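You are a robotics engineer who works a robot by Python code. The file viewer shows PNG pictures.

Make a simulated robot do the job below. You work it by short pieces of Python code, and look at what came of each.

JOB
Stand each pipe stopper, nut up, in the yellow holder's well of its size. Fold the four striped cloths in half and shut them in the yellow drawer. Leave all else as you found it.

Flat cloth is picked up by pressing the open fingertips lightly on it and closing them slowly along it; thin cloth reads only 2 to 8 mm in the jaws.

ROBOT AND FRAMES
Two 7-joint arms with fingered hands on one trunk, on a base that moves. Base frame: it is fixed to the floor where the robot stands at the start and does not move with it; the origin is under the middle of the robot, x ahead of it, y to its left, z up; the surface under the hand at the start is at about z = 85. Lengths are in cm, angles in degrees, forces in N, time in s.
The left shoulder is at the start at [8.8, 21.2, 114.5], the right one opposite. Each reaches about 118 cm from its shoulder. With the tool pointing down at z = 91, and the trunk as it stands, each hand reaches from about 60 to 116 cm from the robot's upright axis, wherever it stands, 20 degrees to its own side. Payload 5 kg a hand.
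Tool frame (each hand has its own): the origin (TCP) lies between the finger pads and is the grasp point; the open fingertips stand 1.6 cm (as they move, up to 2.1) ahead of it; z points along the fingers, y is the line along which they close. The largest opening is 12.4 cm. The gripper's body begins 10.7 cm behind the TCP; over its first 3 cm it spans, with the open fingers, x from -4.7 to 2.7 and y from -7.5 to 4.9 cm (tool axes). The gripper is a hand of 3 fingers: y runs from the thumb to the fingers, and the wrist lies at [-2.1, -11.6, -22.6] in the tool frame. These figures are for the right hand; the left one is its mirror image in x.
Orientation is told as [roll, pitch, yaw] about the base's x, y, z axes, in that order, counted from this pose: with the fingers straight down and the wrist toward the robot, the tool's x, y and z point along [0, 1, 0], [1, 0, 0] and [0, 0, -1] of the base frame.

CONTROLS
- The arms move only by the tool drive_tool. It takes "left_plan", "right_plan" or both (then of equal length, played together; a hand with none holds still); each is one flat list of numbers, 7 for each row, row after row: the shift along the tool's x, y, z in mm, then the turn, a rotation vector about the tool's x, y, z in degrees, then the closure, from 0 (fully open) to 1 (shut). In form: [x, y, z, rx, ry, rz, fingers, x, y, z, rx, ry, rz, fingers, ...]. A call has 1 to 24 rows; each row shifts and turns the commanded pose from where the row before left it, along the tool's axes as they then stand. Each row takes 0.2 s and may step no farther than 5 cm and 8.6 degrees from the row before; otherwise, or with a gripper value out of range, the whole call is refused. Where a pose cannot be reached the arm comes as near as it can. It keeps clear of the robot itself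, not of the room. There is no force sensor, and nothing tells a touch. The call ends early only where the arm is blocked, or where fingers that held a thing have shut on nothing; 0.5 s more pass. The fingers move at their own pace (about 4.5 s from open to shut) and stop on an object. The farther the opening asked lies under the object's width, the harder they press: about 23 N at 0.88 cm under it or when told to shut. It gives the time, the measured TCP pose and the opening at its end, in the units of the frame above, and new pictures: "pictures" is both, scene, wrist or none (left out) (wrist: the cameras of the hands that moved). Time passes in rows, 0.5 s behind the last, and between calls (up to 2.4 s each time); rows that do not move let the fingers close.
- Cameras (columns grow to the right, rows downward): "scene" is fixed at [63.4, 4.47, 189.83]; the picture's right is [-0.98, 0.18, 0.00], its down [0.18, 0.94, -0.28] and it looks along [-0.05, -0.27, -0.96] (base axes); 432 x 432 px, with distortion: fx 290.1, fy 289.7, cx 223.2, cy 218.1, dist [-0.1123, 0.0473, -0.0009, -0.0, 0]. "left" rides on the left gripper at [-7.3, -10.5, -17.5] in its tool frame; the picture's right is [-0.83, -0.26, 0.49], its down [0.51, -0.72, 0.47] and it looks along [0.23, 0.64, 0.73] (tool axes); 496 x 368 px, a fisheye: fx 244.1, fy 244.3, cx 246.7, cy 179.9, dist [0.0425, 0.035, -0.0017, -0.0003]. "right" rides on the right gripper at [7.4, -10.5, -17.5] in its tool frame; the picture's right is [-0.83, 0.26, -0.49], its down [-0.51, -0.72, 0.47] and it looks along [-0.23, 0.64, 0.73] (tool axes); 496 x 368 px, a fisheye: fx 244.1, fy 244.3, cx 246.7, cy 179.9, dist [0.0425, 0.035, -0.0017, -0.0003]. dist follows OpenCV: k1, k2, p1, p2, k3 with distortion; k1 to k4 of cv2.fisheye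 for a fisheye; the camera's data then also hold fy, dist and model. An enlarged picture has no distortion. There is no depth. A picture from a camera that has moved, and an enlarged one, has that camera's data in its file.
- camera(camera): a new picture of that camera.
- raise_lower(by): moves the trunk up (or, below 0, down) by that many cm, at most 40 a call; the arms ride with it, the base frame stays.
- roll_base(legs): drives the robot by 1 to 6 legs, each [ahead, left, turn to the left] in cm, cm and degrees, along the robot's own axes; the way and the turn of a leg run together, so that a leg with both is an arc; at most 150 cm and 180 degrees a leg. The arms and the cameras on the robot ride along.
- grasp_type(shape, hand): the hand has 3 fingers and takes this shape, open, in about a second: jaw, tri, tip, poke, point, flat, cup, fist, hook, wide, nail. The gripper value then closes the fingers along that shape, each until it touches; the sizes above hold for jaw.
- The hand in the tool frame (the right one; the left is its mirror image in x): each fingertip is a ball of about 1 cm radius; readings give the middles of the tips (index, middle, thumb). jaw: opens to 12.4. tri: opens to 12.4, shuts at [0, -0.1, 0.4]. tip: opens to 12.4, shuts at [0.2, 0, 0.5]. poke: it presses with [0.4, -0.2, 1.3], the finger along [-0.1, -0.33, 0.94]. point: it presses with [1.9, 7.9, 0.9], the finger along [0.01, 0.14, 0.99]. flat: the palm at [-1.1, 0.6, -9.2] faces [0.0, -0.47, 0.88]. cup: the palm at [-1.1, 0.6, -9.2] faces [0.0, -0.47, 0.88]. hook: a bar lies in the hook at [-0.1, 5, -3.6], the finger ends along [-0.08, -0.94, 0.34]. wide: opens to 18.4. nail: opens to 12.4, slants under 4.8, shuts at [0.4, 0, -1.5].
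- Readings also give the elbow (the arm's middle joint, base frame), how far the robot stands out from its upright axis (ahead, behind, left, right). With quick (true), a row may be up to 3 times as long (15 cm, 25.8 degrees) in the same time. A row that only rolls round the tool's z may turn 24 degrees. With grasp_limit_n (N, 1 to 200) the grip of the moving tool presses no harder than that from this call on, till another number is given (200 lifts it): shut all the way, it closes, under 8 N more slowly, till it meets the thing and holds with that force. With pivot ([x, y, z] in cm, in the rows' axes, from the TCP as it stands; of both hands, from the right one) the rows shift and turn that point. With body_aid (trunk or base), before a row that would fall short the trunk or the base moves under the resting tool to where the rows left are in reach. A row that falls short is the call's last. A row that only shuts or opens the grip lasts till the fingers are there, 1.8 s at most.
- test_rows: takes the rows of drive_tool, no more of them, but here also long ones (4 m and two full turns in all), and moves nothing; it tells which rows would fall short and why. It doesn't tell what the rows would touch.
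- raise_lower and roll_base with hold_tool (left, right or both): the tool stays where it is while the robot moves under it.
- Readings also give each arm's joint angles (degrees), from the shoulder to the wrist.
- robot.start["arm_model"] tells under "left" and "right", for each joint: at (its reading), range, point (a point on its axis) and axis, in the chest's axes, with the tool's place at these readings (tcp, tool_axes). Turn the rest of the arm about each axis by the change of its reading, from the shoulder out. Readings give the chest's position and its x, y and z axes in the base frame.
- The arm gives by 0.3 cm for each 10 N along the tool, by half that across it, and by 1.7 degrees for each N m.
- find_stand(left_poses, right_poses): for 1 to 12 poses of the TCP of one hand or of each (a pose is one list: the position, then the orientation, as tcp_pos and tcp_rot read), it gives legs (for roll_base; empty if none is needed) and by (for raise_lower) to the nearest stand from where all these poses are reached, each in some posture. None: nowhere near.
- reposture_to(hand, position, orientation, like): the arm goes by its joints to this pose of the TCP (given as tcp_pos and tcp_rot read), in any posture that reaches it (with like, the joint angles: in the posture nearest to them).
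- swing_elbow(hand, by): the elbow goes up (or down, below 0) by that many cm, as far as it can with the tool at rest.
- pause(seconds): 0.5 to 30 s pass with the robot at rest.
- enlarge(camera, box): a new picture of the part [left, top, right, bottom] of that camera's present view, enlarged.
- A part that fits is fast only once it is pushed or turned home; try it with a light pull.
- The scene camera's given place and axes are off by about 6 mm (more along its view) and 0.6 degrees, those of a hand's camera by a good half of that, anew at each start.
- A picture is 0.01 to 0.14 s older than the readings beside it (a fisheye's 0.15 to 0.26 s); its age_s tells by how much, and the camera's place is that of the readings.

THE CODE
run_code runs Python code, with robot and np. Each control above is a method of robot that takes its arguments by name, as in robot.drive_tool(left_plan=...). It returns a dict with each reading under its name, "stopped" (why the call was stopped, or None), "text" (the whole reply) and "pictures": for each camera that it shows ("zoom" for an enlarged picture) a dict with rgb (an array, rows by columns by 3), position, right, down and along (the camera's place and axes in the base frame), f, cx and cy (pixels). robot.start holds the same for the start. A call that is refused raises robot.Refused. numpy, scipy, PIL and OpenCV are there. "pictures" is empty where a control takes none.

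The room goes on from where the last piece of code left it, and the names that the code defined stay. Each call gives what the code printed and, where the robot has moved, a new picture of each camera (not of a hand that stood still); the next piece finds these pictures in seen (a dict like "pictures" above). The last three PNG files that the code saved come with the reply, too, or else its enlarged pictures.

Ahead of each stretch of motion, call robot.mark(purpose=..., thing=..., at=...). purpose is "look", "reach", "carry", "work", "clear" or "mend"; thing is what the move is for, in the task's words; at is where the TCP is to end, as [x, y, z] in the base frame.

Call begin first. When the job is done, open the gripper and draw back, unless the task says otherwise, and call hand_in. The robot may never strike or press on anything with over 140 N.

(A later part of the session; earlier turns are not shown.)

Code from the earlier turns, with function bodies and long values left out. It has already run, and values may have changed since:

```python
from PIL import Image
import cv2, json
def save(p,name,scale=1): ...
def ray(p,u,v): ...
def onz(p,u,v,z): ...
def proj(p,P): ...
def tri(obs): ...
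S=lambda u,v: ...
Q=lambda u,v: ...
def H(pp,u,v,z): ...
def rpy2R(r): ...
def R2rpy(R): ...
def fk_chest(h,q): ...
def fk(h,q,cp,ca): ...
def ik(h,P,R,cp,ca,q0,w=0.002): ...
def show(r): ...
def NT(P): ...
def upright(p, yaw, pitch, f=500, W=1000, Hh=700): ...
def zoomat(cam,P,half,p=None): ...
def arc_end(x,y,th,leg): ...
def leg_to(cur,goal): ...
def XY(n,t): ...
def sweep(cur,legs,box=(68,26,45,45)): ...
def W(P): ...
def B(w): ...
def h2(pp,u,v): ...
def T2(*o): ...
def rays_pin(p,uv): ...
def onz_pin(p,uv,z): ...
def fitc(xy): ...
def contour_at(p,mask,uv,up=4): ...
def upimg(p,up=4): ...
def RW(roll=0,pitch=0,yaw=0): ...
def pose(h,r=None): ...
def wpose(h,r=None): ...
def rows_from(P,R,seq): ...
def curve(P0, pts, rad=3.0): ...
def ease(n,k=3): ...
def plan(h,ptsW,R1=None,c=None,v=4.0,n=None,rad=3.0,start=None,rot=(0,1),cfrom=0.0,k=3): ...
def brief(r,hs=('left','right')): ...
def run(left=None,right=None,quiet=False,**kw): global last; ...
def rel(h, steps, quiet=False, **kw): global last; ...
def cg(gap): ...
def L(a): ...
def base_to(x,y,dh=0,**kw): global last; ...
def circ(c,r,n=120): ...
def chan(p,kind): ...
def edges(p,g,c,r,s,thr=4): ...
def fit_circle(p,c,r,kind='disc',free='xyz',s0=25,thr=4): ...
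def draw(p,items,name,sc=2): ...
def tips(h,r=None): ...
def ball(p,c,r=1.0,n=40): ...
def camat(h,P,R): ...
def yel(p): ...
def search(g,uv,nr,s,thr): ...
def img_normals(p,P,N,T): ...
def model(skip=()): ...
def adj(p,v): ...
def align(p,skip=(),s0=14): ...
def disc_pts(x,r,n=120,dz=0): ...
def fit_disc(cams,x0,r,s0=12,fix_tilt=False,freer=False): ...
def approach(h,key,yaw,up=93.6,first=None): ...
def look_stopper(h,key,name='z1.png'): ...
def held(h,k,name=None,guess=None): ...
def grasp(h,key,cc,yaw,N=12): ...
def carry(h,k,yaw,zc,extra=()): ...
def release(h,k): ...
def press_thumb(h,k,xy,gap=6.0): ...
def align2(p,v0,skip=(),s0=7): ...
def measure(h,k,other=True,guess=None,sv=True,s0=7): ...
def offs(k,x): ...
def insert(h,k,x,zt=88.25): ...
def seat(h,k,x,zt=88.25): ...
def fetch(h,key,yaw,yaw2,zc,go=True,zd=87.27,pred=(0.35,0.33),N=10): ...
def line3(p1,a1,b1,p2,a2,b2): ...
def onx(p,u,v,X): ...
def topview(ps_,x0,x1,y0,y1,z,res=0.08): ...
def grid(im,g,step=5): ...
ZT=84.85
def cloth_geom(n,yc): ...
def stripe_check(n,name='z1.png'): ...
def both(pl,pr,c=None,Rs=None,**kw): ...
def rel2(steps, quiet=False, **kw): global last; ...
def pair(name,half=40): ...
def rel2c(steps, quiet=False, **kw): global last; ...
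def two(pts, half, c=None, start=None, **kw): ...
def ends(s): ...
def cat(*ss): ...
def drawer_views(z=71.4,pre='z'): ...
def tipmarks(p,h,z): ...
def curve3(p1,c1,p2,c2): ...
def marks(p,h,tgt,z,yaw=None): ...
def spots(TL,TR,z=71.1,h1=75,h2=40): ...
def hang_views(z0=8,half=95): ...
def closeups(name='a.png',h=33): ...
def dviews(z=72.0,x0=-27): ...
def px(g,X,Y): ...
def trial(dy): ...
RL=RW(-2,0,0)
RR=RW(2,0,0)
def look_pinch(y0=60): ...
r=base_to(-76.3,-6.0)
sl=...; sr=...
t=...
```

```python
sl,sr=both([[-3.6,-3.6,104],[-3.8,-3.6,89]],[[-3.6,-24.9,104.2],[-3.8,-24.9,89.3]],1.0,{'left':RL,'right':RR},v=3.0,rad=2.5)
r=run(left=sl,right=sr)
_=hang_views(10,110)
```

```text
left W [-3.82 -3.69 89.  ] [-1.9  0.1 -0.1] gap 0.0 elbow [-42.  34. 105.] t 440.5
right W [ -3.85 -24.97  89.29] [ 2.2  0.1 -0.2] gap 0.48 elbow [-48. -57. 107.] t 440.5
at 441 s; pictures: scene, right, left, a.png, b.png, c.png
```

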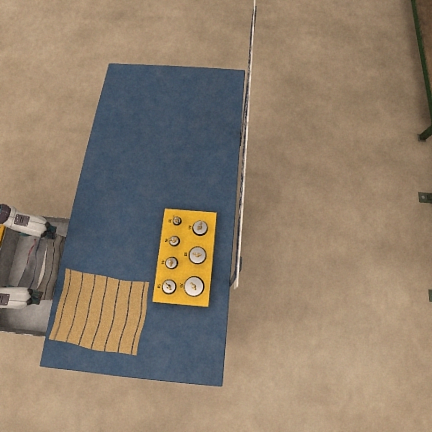

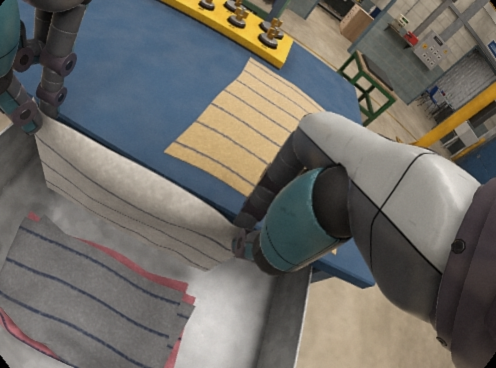

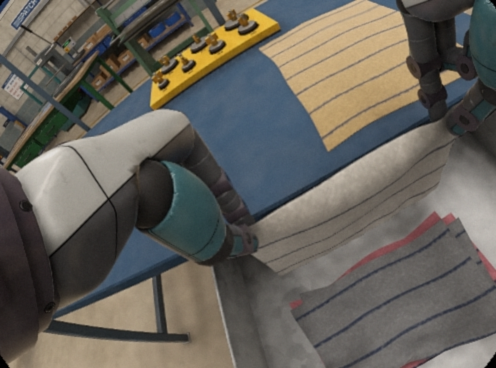

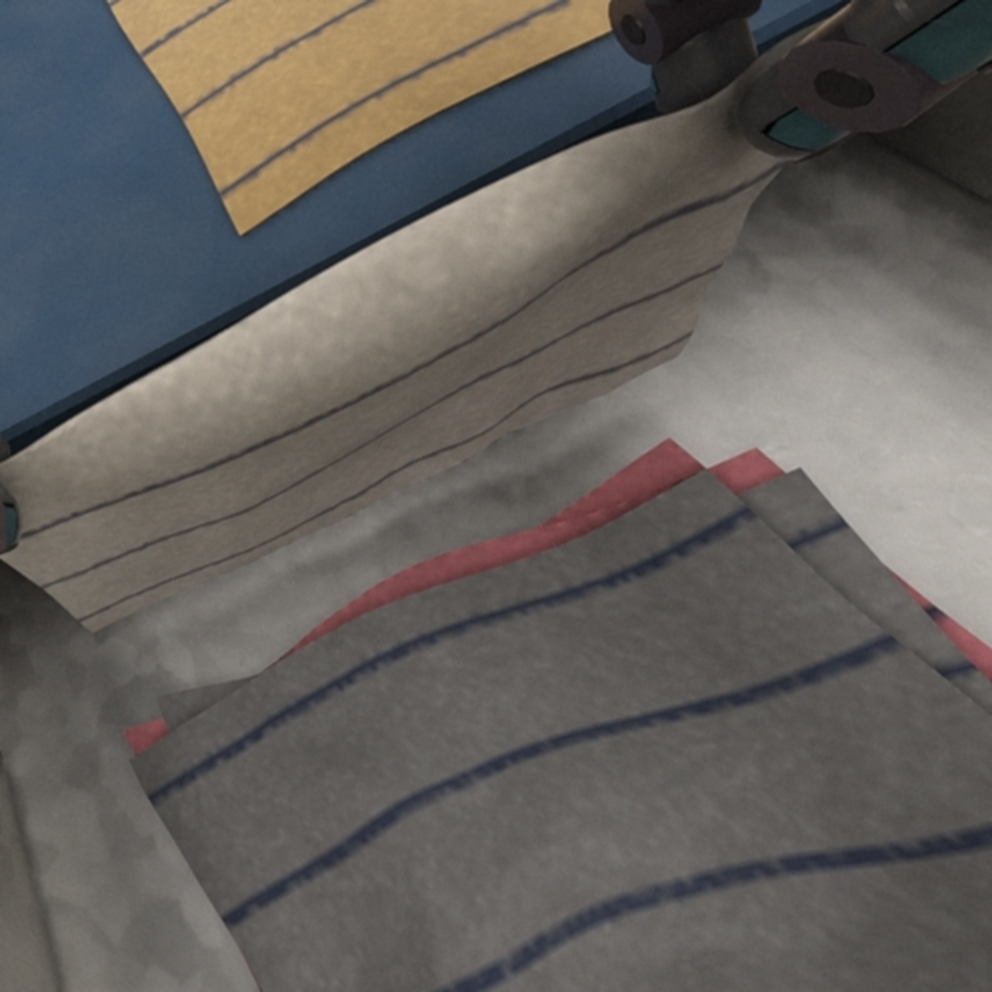

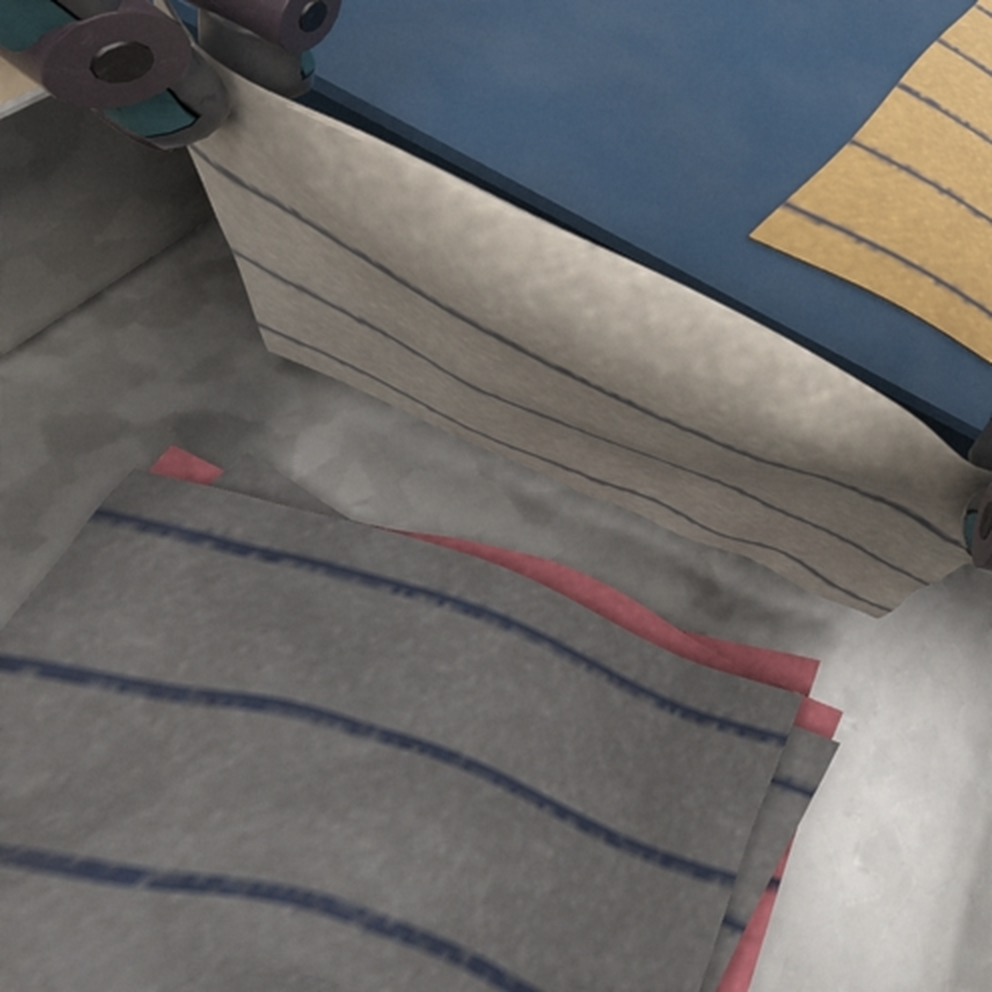

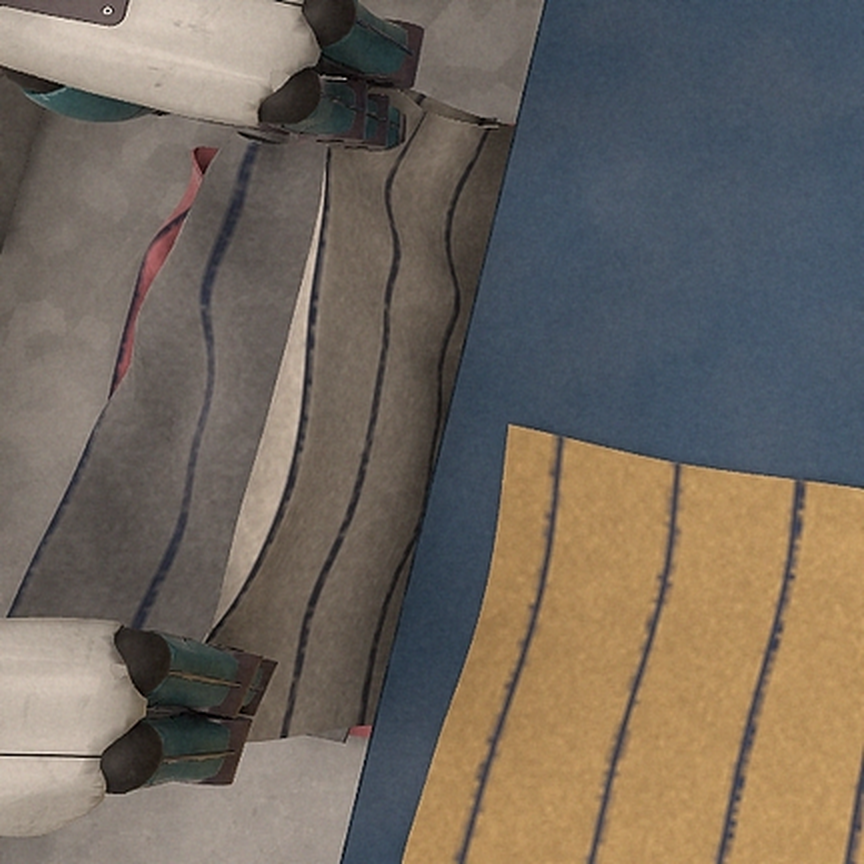

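```python
a,b,c=_
print(T2((a,97,632),(b,268,351)),T2((a,680,356),(b,878,617)))
# stack: grey corners, fold ends
print(T2((a,707,469),(b,800,693)),T2((a,131,757),(b,136,468)))
```

```text
(array([-4.79, -1.51, 74.46]), array([0.08, 0.08])) (array([ -3.91, -26.65,  72.6 ]), array([0.03, 0.03]))
(array([ -7.59, -25.  ,  70.94]), array([0.05, 0.05])) (array([-9.21, -0.24, 71.64]), array([0.16, 0.16]))
at 441 s; pictures: none, as the robot has not moved
```

```python
robot.mark(purpose='carry',thing='white striped cloth',at=L(B([-19,-3.6,75.3])))
pl=[[-4.2,-3.6,86.0],[-7.5,-3.6,83.8],[-12,-3.6,80.6],[-16.5,-3.6,77.0],[-18.8,-3.6,75.4]]
pr=[[-4.2,-24.9,87.3],[-7.6,-24.9,85.0],[-12.4,-24.9,81.5],[-17.3,-24.9,77.4],[-19.9,-24.9,75.4]]
sl,sr=both(pl,pr,1.0,{'left':RL,'right':RR},v=1.6,rad=1.5)
print(len(sl))
r=run(left=sl,right=sr)
_=dviews(72.5)
```

```text
16
left W [-18.74  -3.66  75.39] [-2.   0.1 -0.2] gap 0.0 elbow [-52.  38.  99.] t 444.4
right W [-19.87 -25.06  75.43] [ 1.8 -0.1  0.1] gap 0.48 elbow [-60. -61. 103.] t 444.4
at 445 s; pictures: scene, right, left, b.png, c.png, a.png
```

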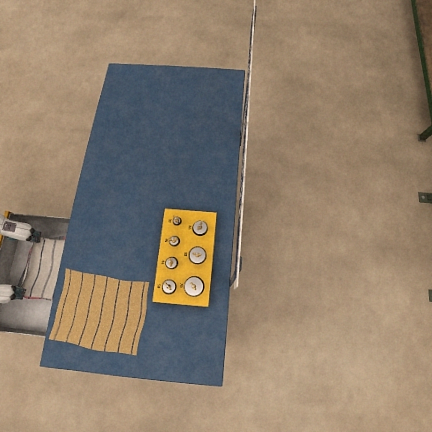

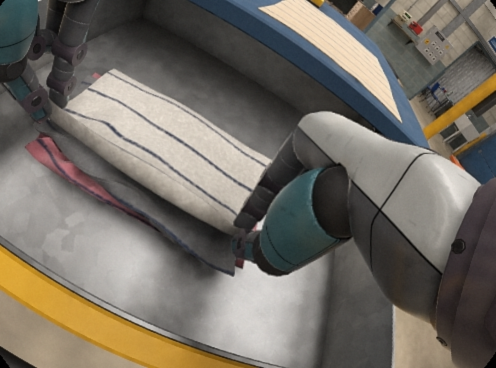

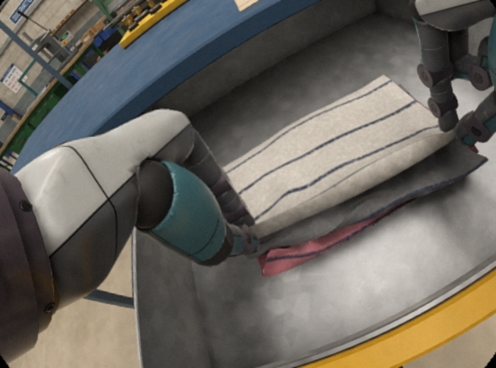

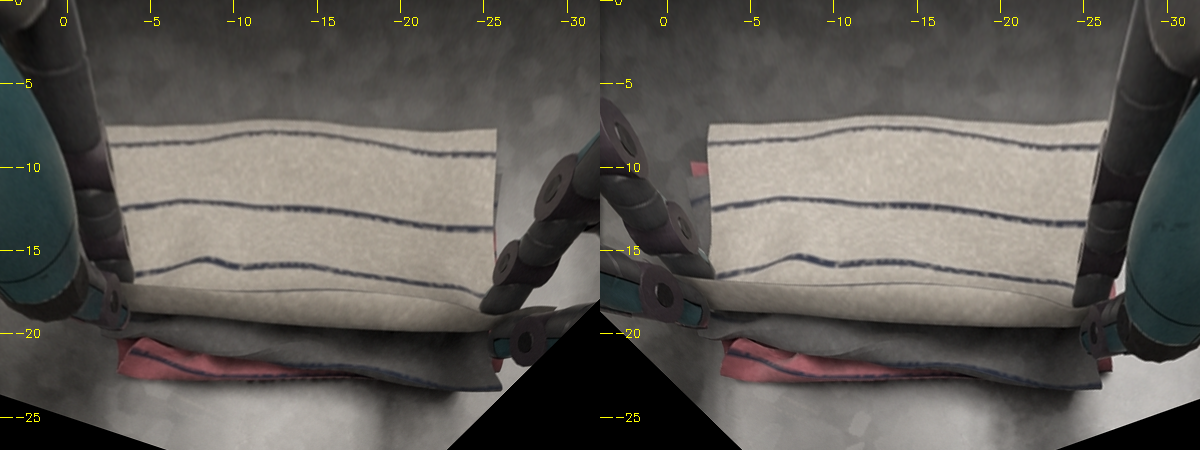

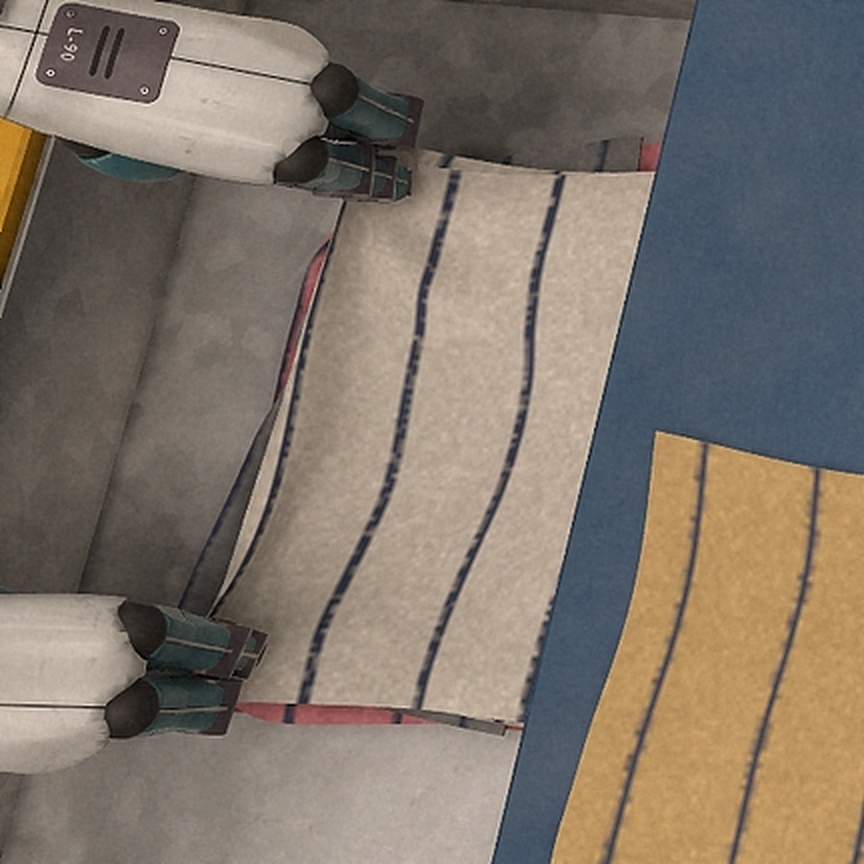

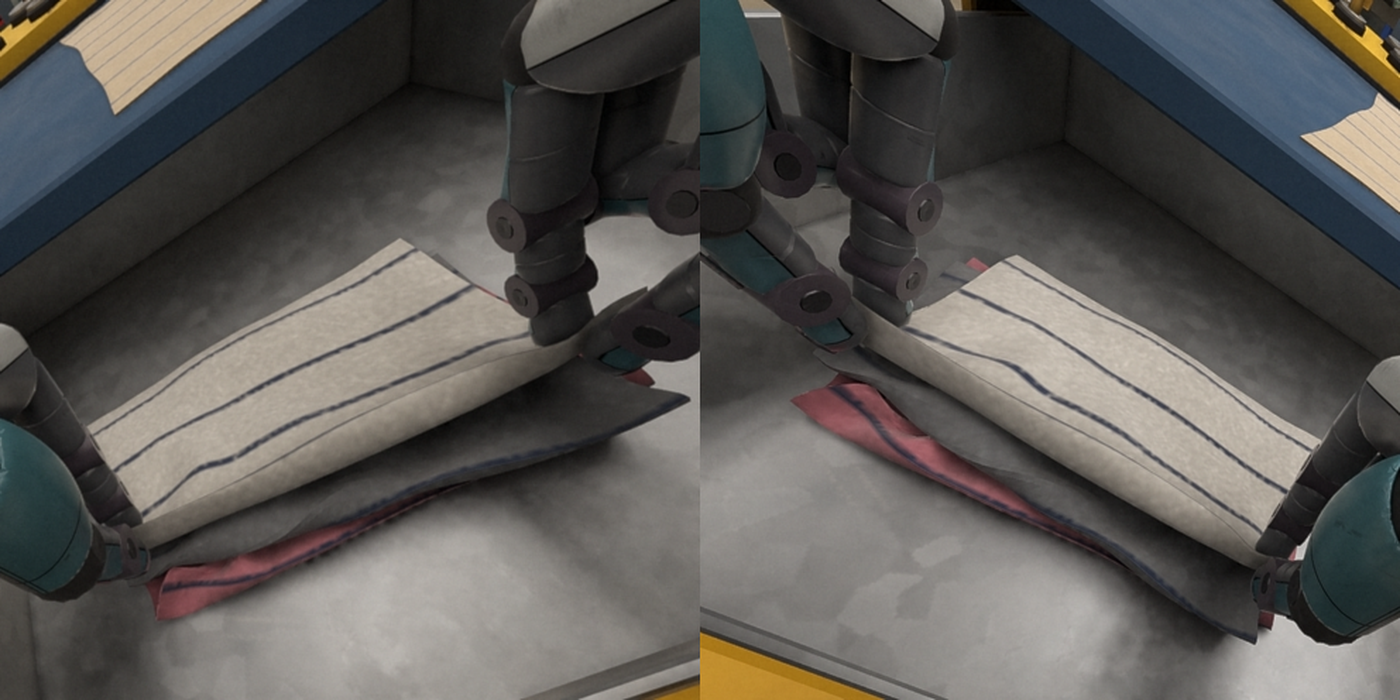

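```python
robot.mark(purpose='clear',thing='white striped cloth',at=L(B([-20.9,-3.6,82])))
r=rel2([((-0.5,0,-0.3),(-0.3,0,-0.3),1.0),((-0.7,0,-0.1),(-0.6,0,-0.1),cg(1.6)),((-0.7,0,0),(-0.6,0,0),cg(2.6)),((-0.6,0,0.1),(-0.4,0,0.1),cg(3.3)),((-0.3,0,0.8),(0,0,0.8),cg(3.3)),((0,0,1.8),(0,0,1.8),cg(3.3)),((0.3,0,2.6),(0.3,0,2.6),cg(3.3)),((0.5,0,2.0),(0.5,0,2.0),cg(3.3))],grasp_limit_n=200)
_=dviews(72.0)
```

```text
left W [-20.79  -3.65  82.24] [-2.1 -0.1 -0.1] gap 3.19 elbow [-52.  39. 100.] t 446.6
right W [-21.   -25.03  82.32] [1.8 0.  0.1] gap 3.08 elbow [-60. -63. 106.] t 446.6
at 447 s; pictures: scene, right, left, b.png, c.png, a.png
```

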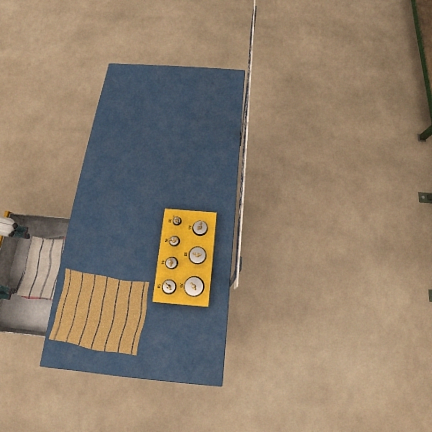

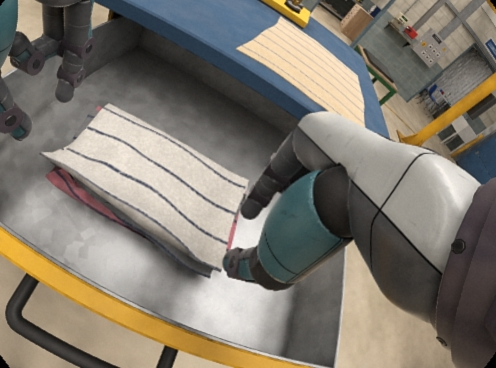

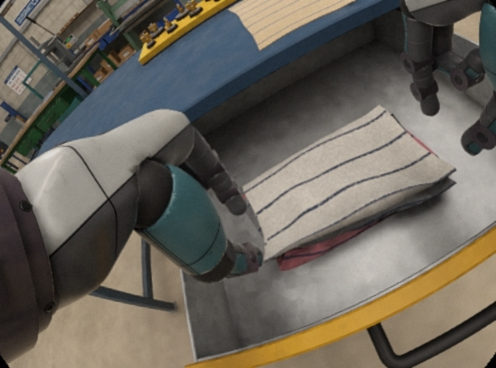

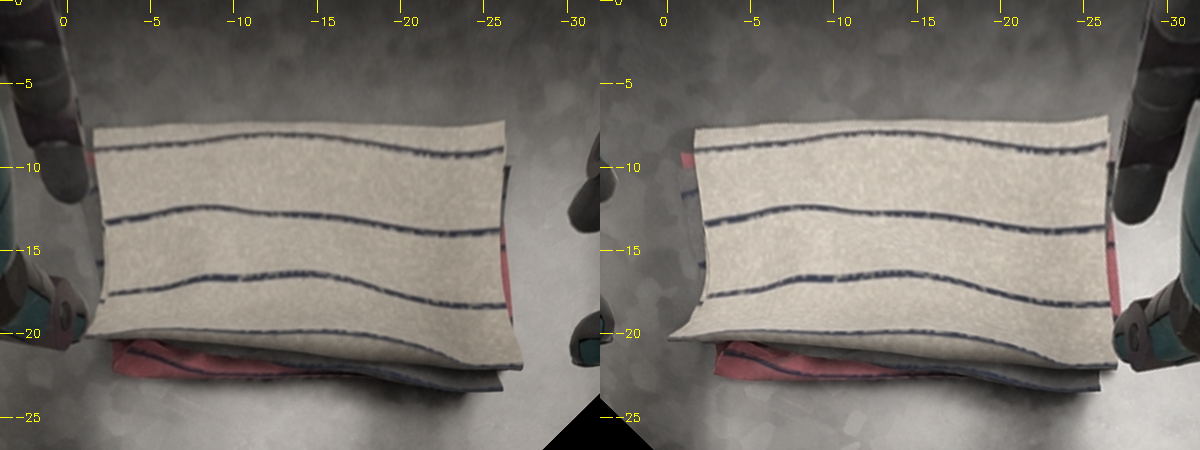

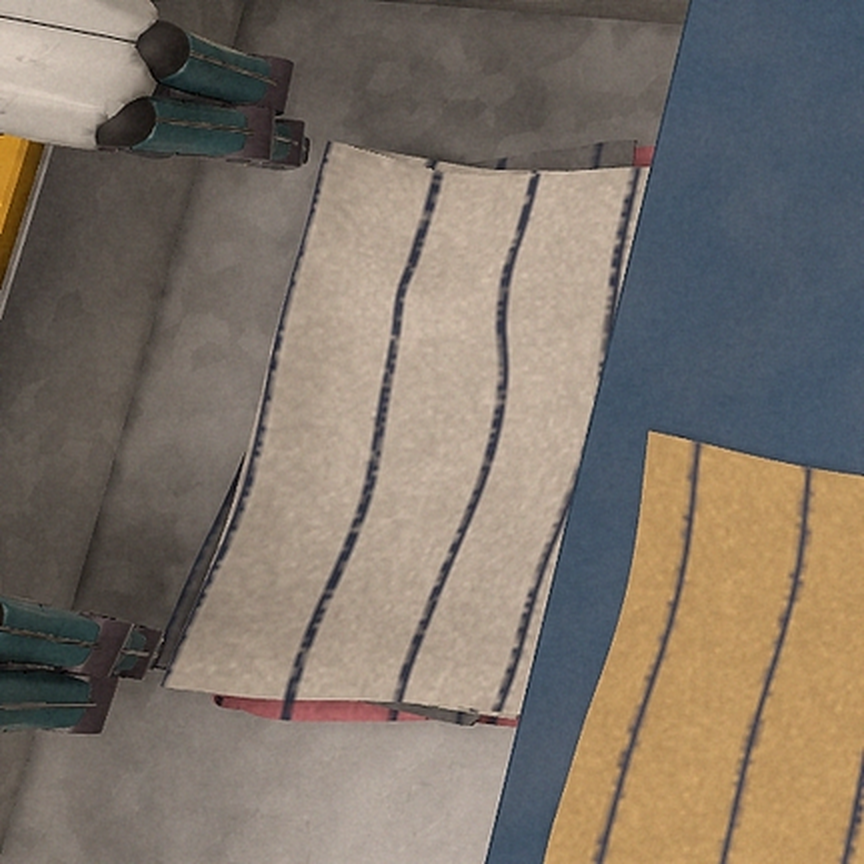

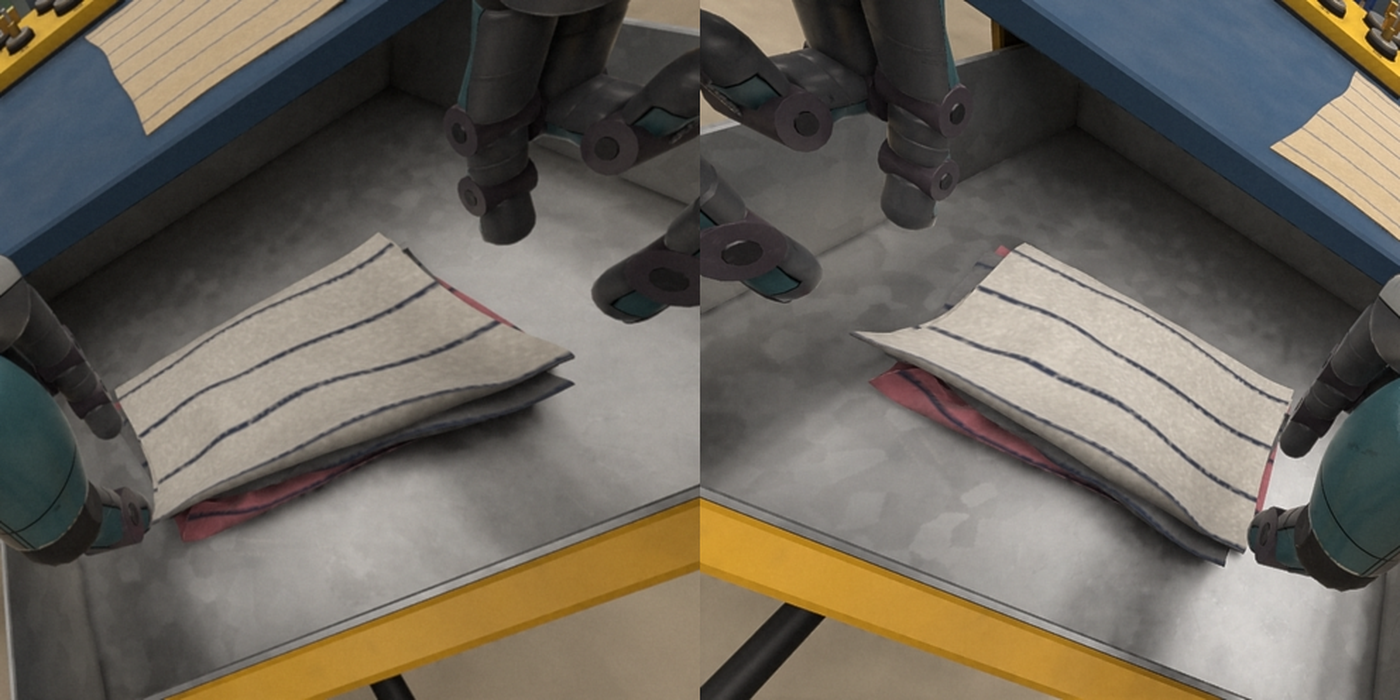

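```python
c1=zoomat('scene',B([-11,-26.5,72]),14); c2=zoomat('scene',B([-12,-2,72]),14)
Image.fromarray(np.hstack([c1['rgb'],c2['rgb']])).resize((1400,700),Image.LANCZOS).save('c.png')
a1=zoomat('right',B([-10,-26.3,72]),35); a2=zoomat('left',B([-10,-1.8,72]),35)
Image.fromarray(np.hstack([a1['rgb'],a2['rgb']])).resize((1400,700),Image.LANCZOS).save('a.png')
pb,pa,c=_
print(T2((pa,853*496/350-700*496/350,333*496/350),(c,332,142)),T2((pb,575*496/350,356*496/350),(c,163,686)))
```

```text
(array([-21.32,  -1.74,  74.56]), array([0.04, 0.04])) (array([-22.75, -26.22,  73.86]), array([0.01, 0.01]))
at 447 s; pictures: c.png, a.png
```

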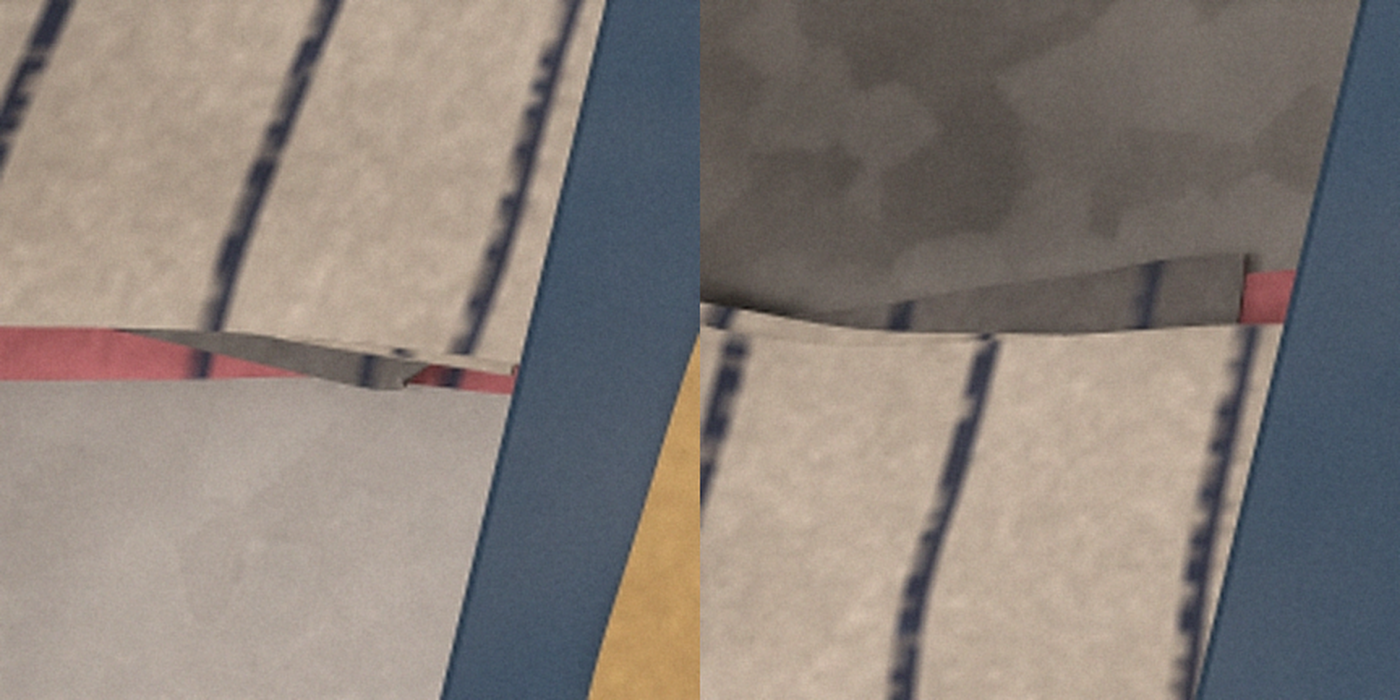

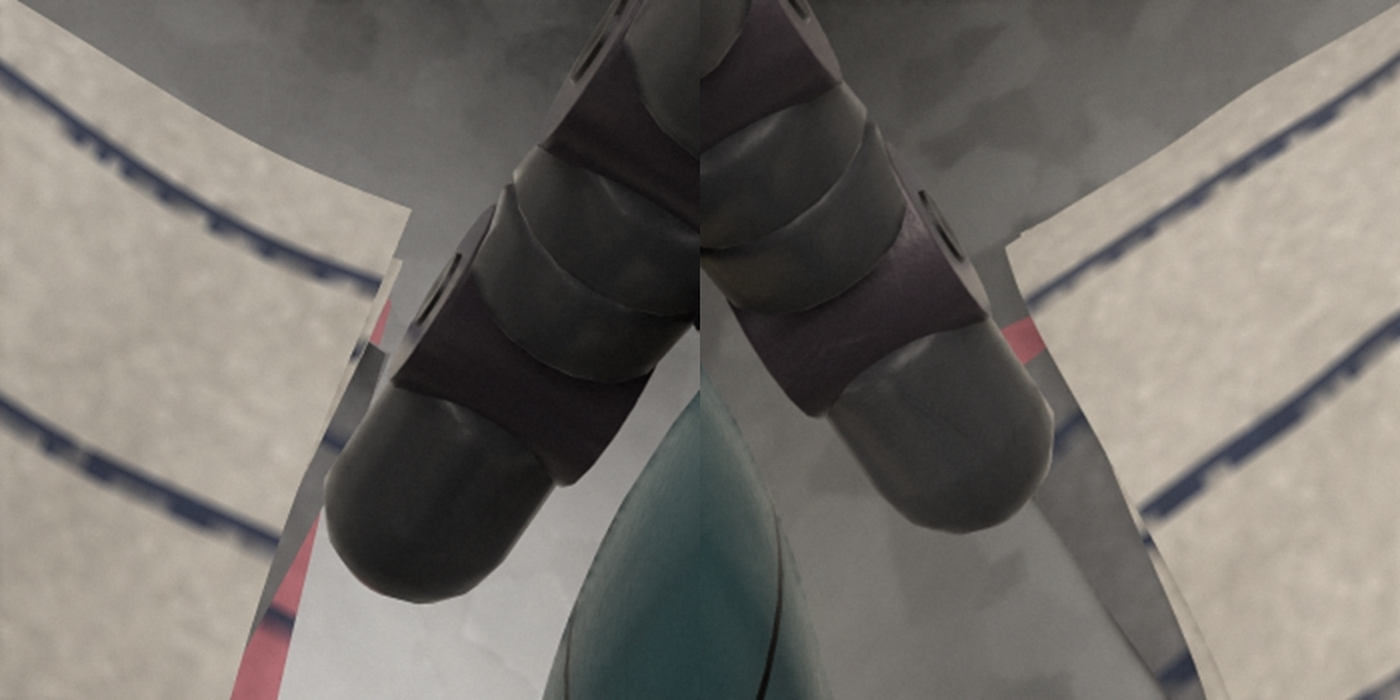

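```python
RL=RW(-2,0,-3.5); RR=RW(2,0,-3.5)
TL=np.array([18.75,-17.6]); TR=np.array([17.3,-39.1])
robot.mark(purpose='reach',thing='tan striped cloth',at=L(B([TL[0],TL[1],86])))
sl,sr=both([[-17,-4.5,93],[TL[0]-2.5,TL[1],93],[TL[0]-1,TL[1],90.5]],[[-17.3,-26,93],[TR[0]-2.5,TR[1],93],[TR[0]-1,TR[1],90.7]],cg(4.4),{'left':RL,'right':RR},v=4.8,rad=5)
t=robot.test_rows(left_plan=[float(x) for x in rows_from(*pose('left'),sl).ravel()],right_plan=[float(x) for x in rows_from(*pose('right'),sr).ravel()])
print(len(sl),t['text'][:300])
if t['text'].startswith('every'):
    r=run(left=sl,right=sr)
    a=zoomat('left',B([18,-26,ZT]),150); b=zoomat('right',B([18,-30,ZT]),150)
    ims=[]
    for p in (a,b):
        im,g=topview(p,0,36,-44,-12,ZT,0.045); im=grid(im,g)
        for T in (TL,TR): cv2.circle(im,px(g,*T),3,(255,0,0),-1)
        ims.append(im)
    Image.fromarray(np.hstack(ims)).save('c.png')
    print(W(tips('left')),W(tips('right')))
    _=spots(TL,TR,ZT,75,50)
```

```text
13 every row is in reach
left fingertips at the last pose, as now bent (base frame): [[102.2, -8.7, 90.1], [104.5, -11.3, 96.1], [107.2, -10.6, 90.2]]
right fingertips at the last pose, as now bent (base frame): [[109.1, 11.4, 90.3], [112.4, 12.0, 96.4], [114.2, 9.8, 90.4]]
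left W [ 17.85 -17.52  90.46] [-1.9  0.2 -3.2] gap 4.06 elbow [-30.  11. 115.] t 450.2
right W [ 16.37 -39.12  90.65] [ 2.   0.  -3.4] gap 4.06 elbow [-39. -51. 112.] t 450.2
[[ 20.96 -17.85  89.94]
 [ 17.61 -16.05  96.07]
 [ 14.59 -17.4   90.16]] [[ 19.61 -39.22  90.16]
 [ 15.9  -40.6   96.26]
 [ 13.18 -38.91  90.24]]
at 450 s; pictures: scene, right, left, c.png, a.png, b.png
```

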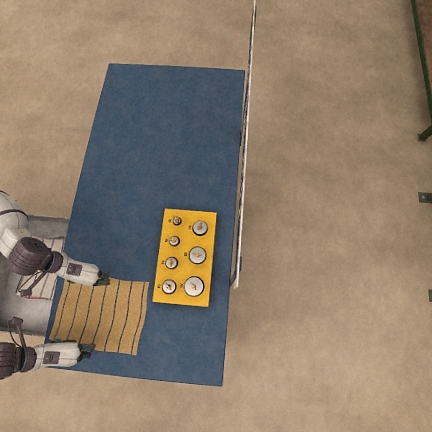

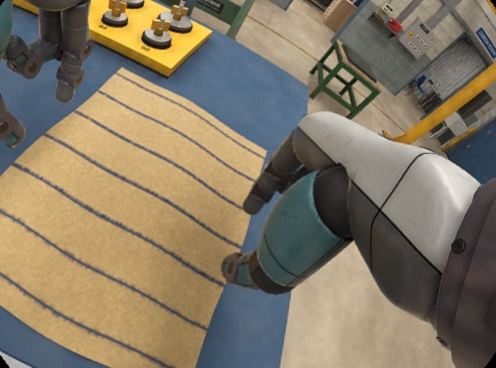

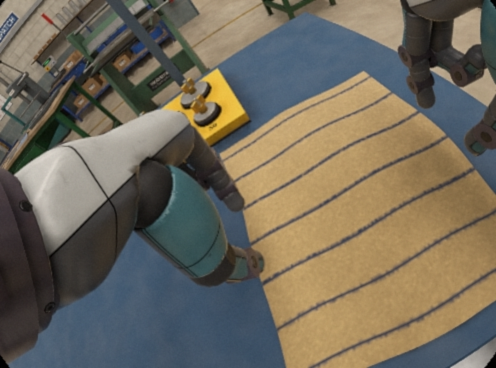

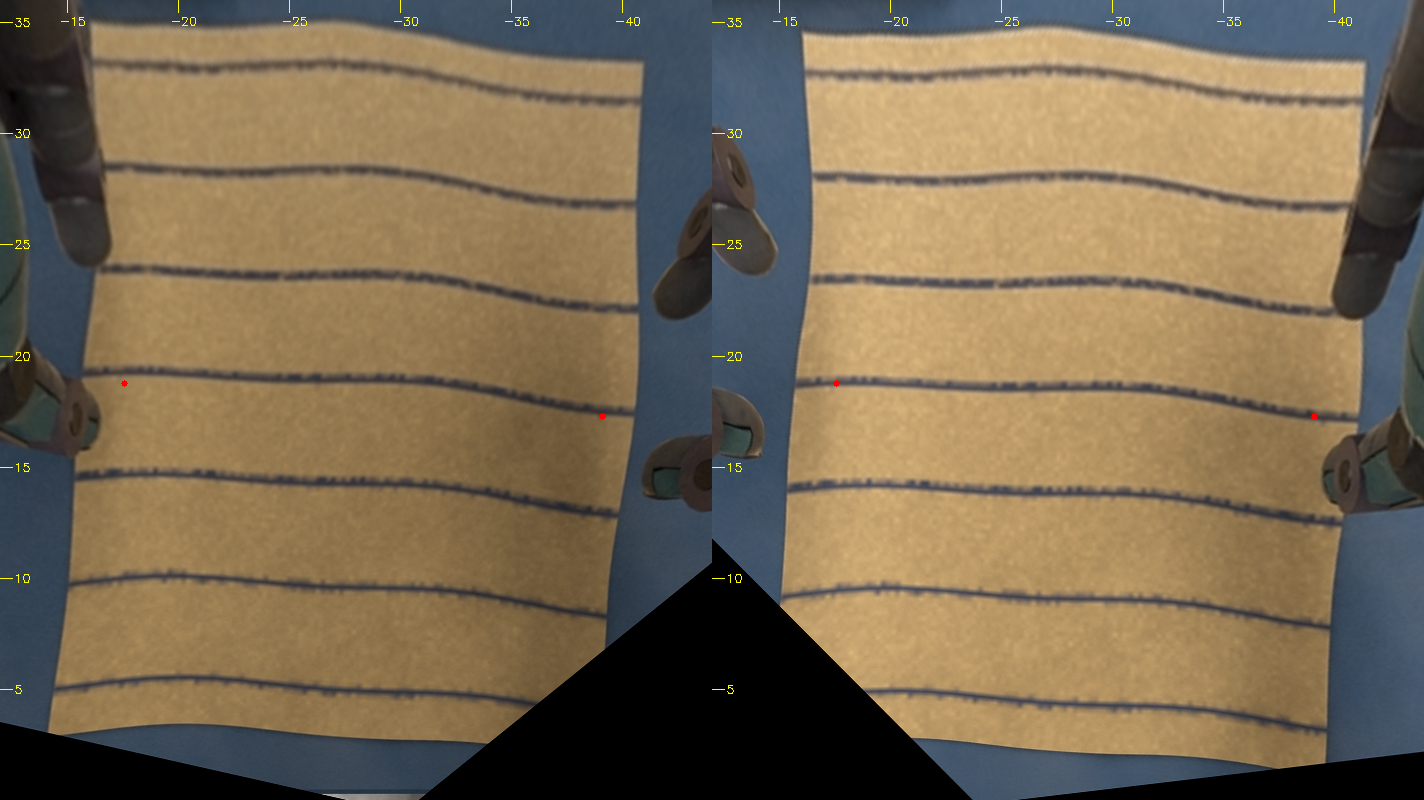

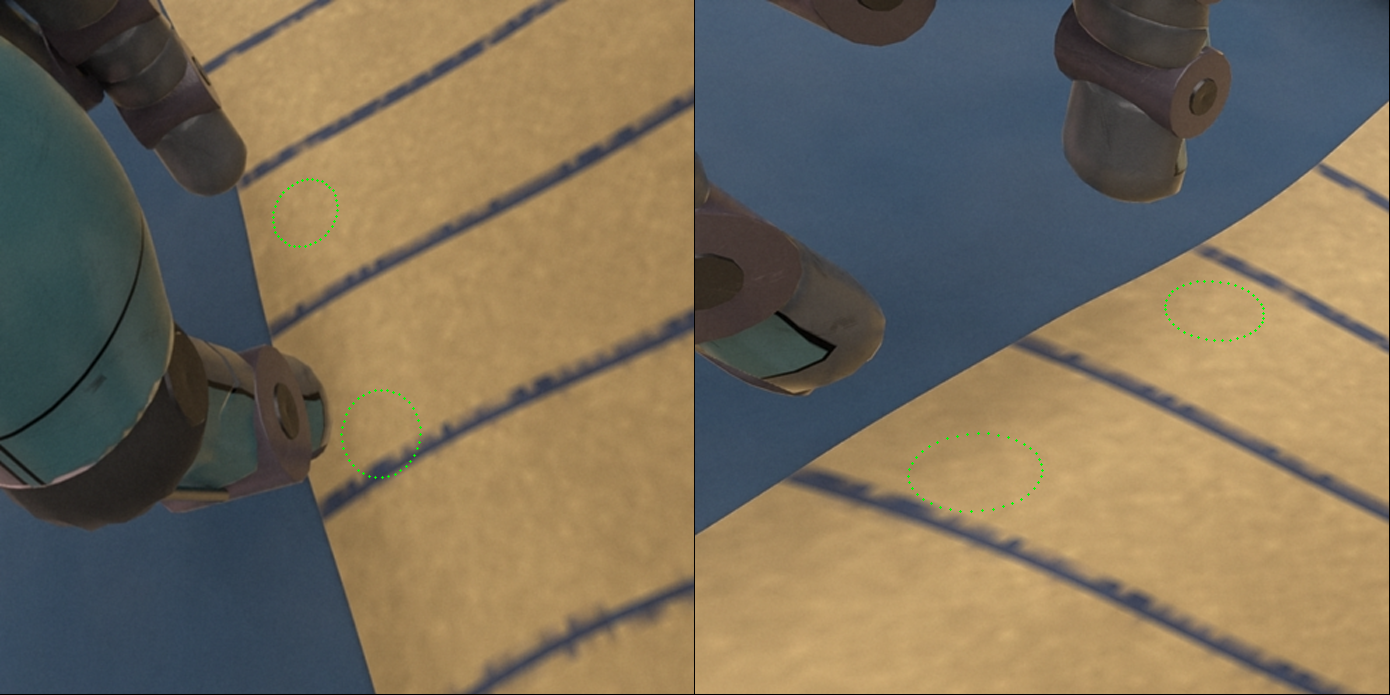

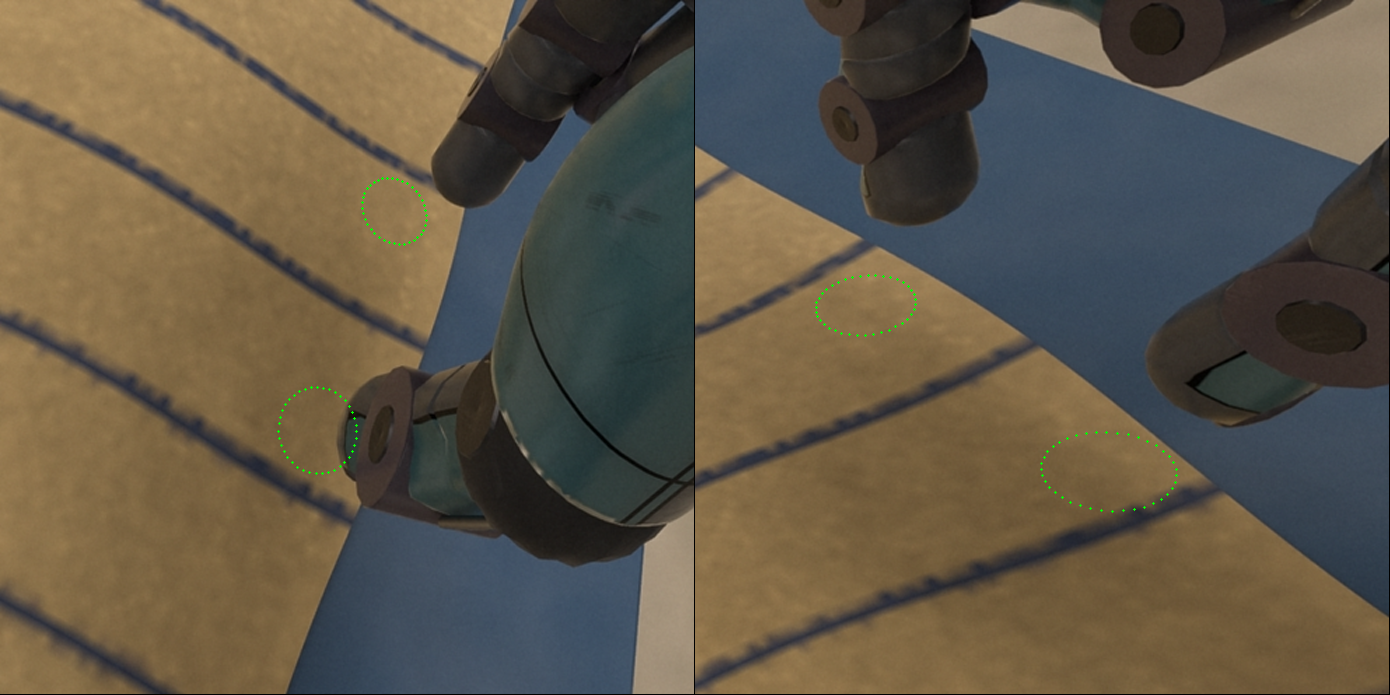

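```python
TL=np.array([19.15,-17.5]); TR=np.array([17.3,-39.1])
sl,sr=both([[*TL,88.3],[*TL,85.85]],[[*TR,88.5],[*TR,86.25]],cg(4.4),{'left':RL,'right':RR},v=1.8,rad=1.5)
r=run(left=sl,right=sr,grasp_limit_n=200)
print(W(tips('left')),W(tips('right')))
look_pinch(-28)
```

```text
left W [ 19.1  -17.46  86.27] [-2.  -0.4 -3.8] gap 4.12 elbow [-30.   8. 116.] t 451.4
right W [ 17.24 -39.02  86.53] [ 2.   0.  -3.4] gap 4.09 elbow [-38. -49. 112.] t 451.4
[[ 22.2  -17.76  85.76]
 [ 18.59 -15.92  91.8 ]
 [ 15.84 -17.31  85.94]] [[ 20.48 -39.12  86.04]
 [ 16.77 -40.51  92.14]
 [ 14.05 -38.81  86.12]]
at 451 s; pictures: scene, right, left, a.png, c.png, b.png
```

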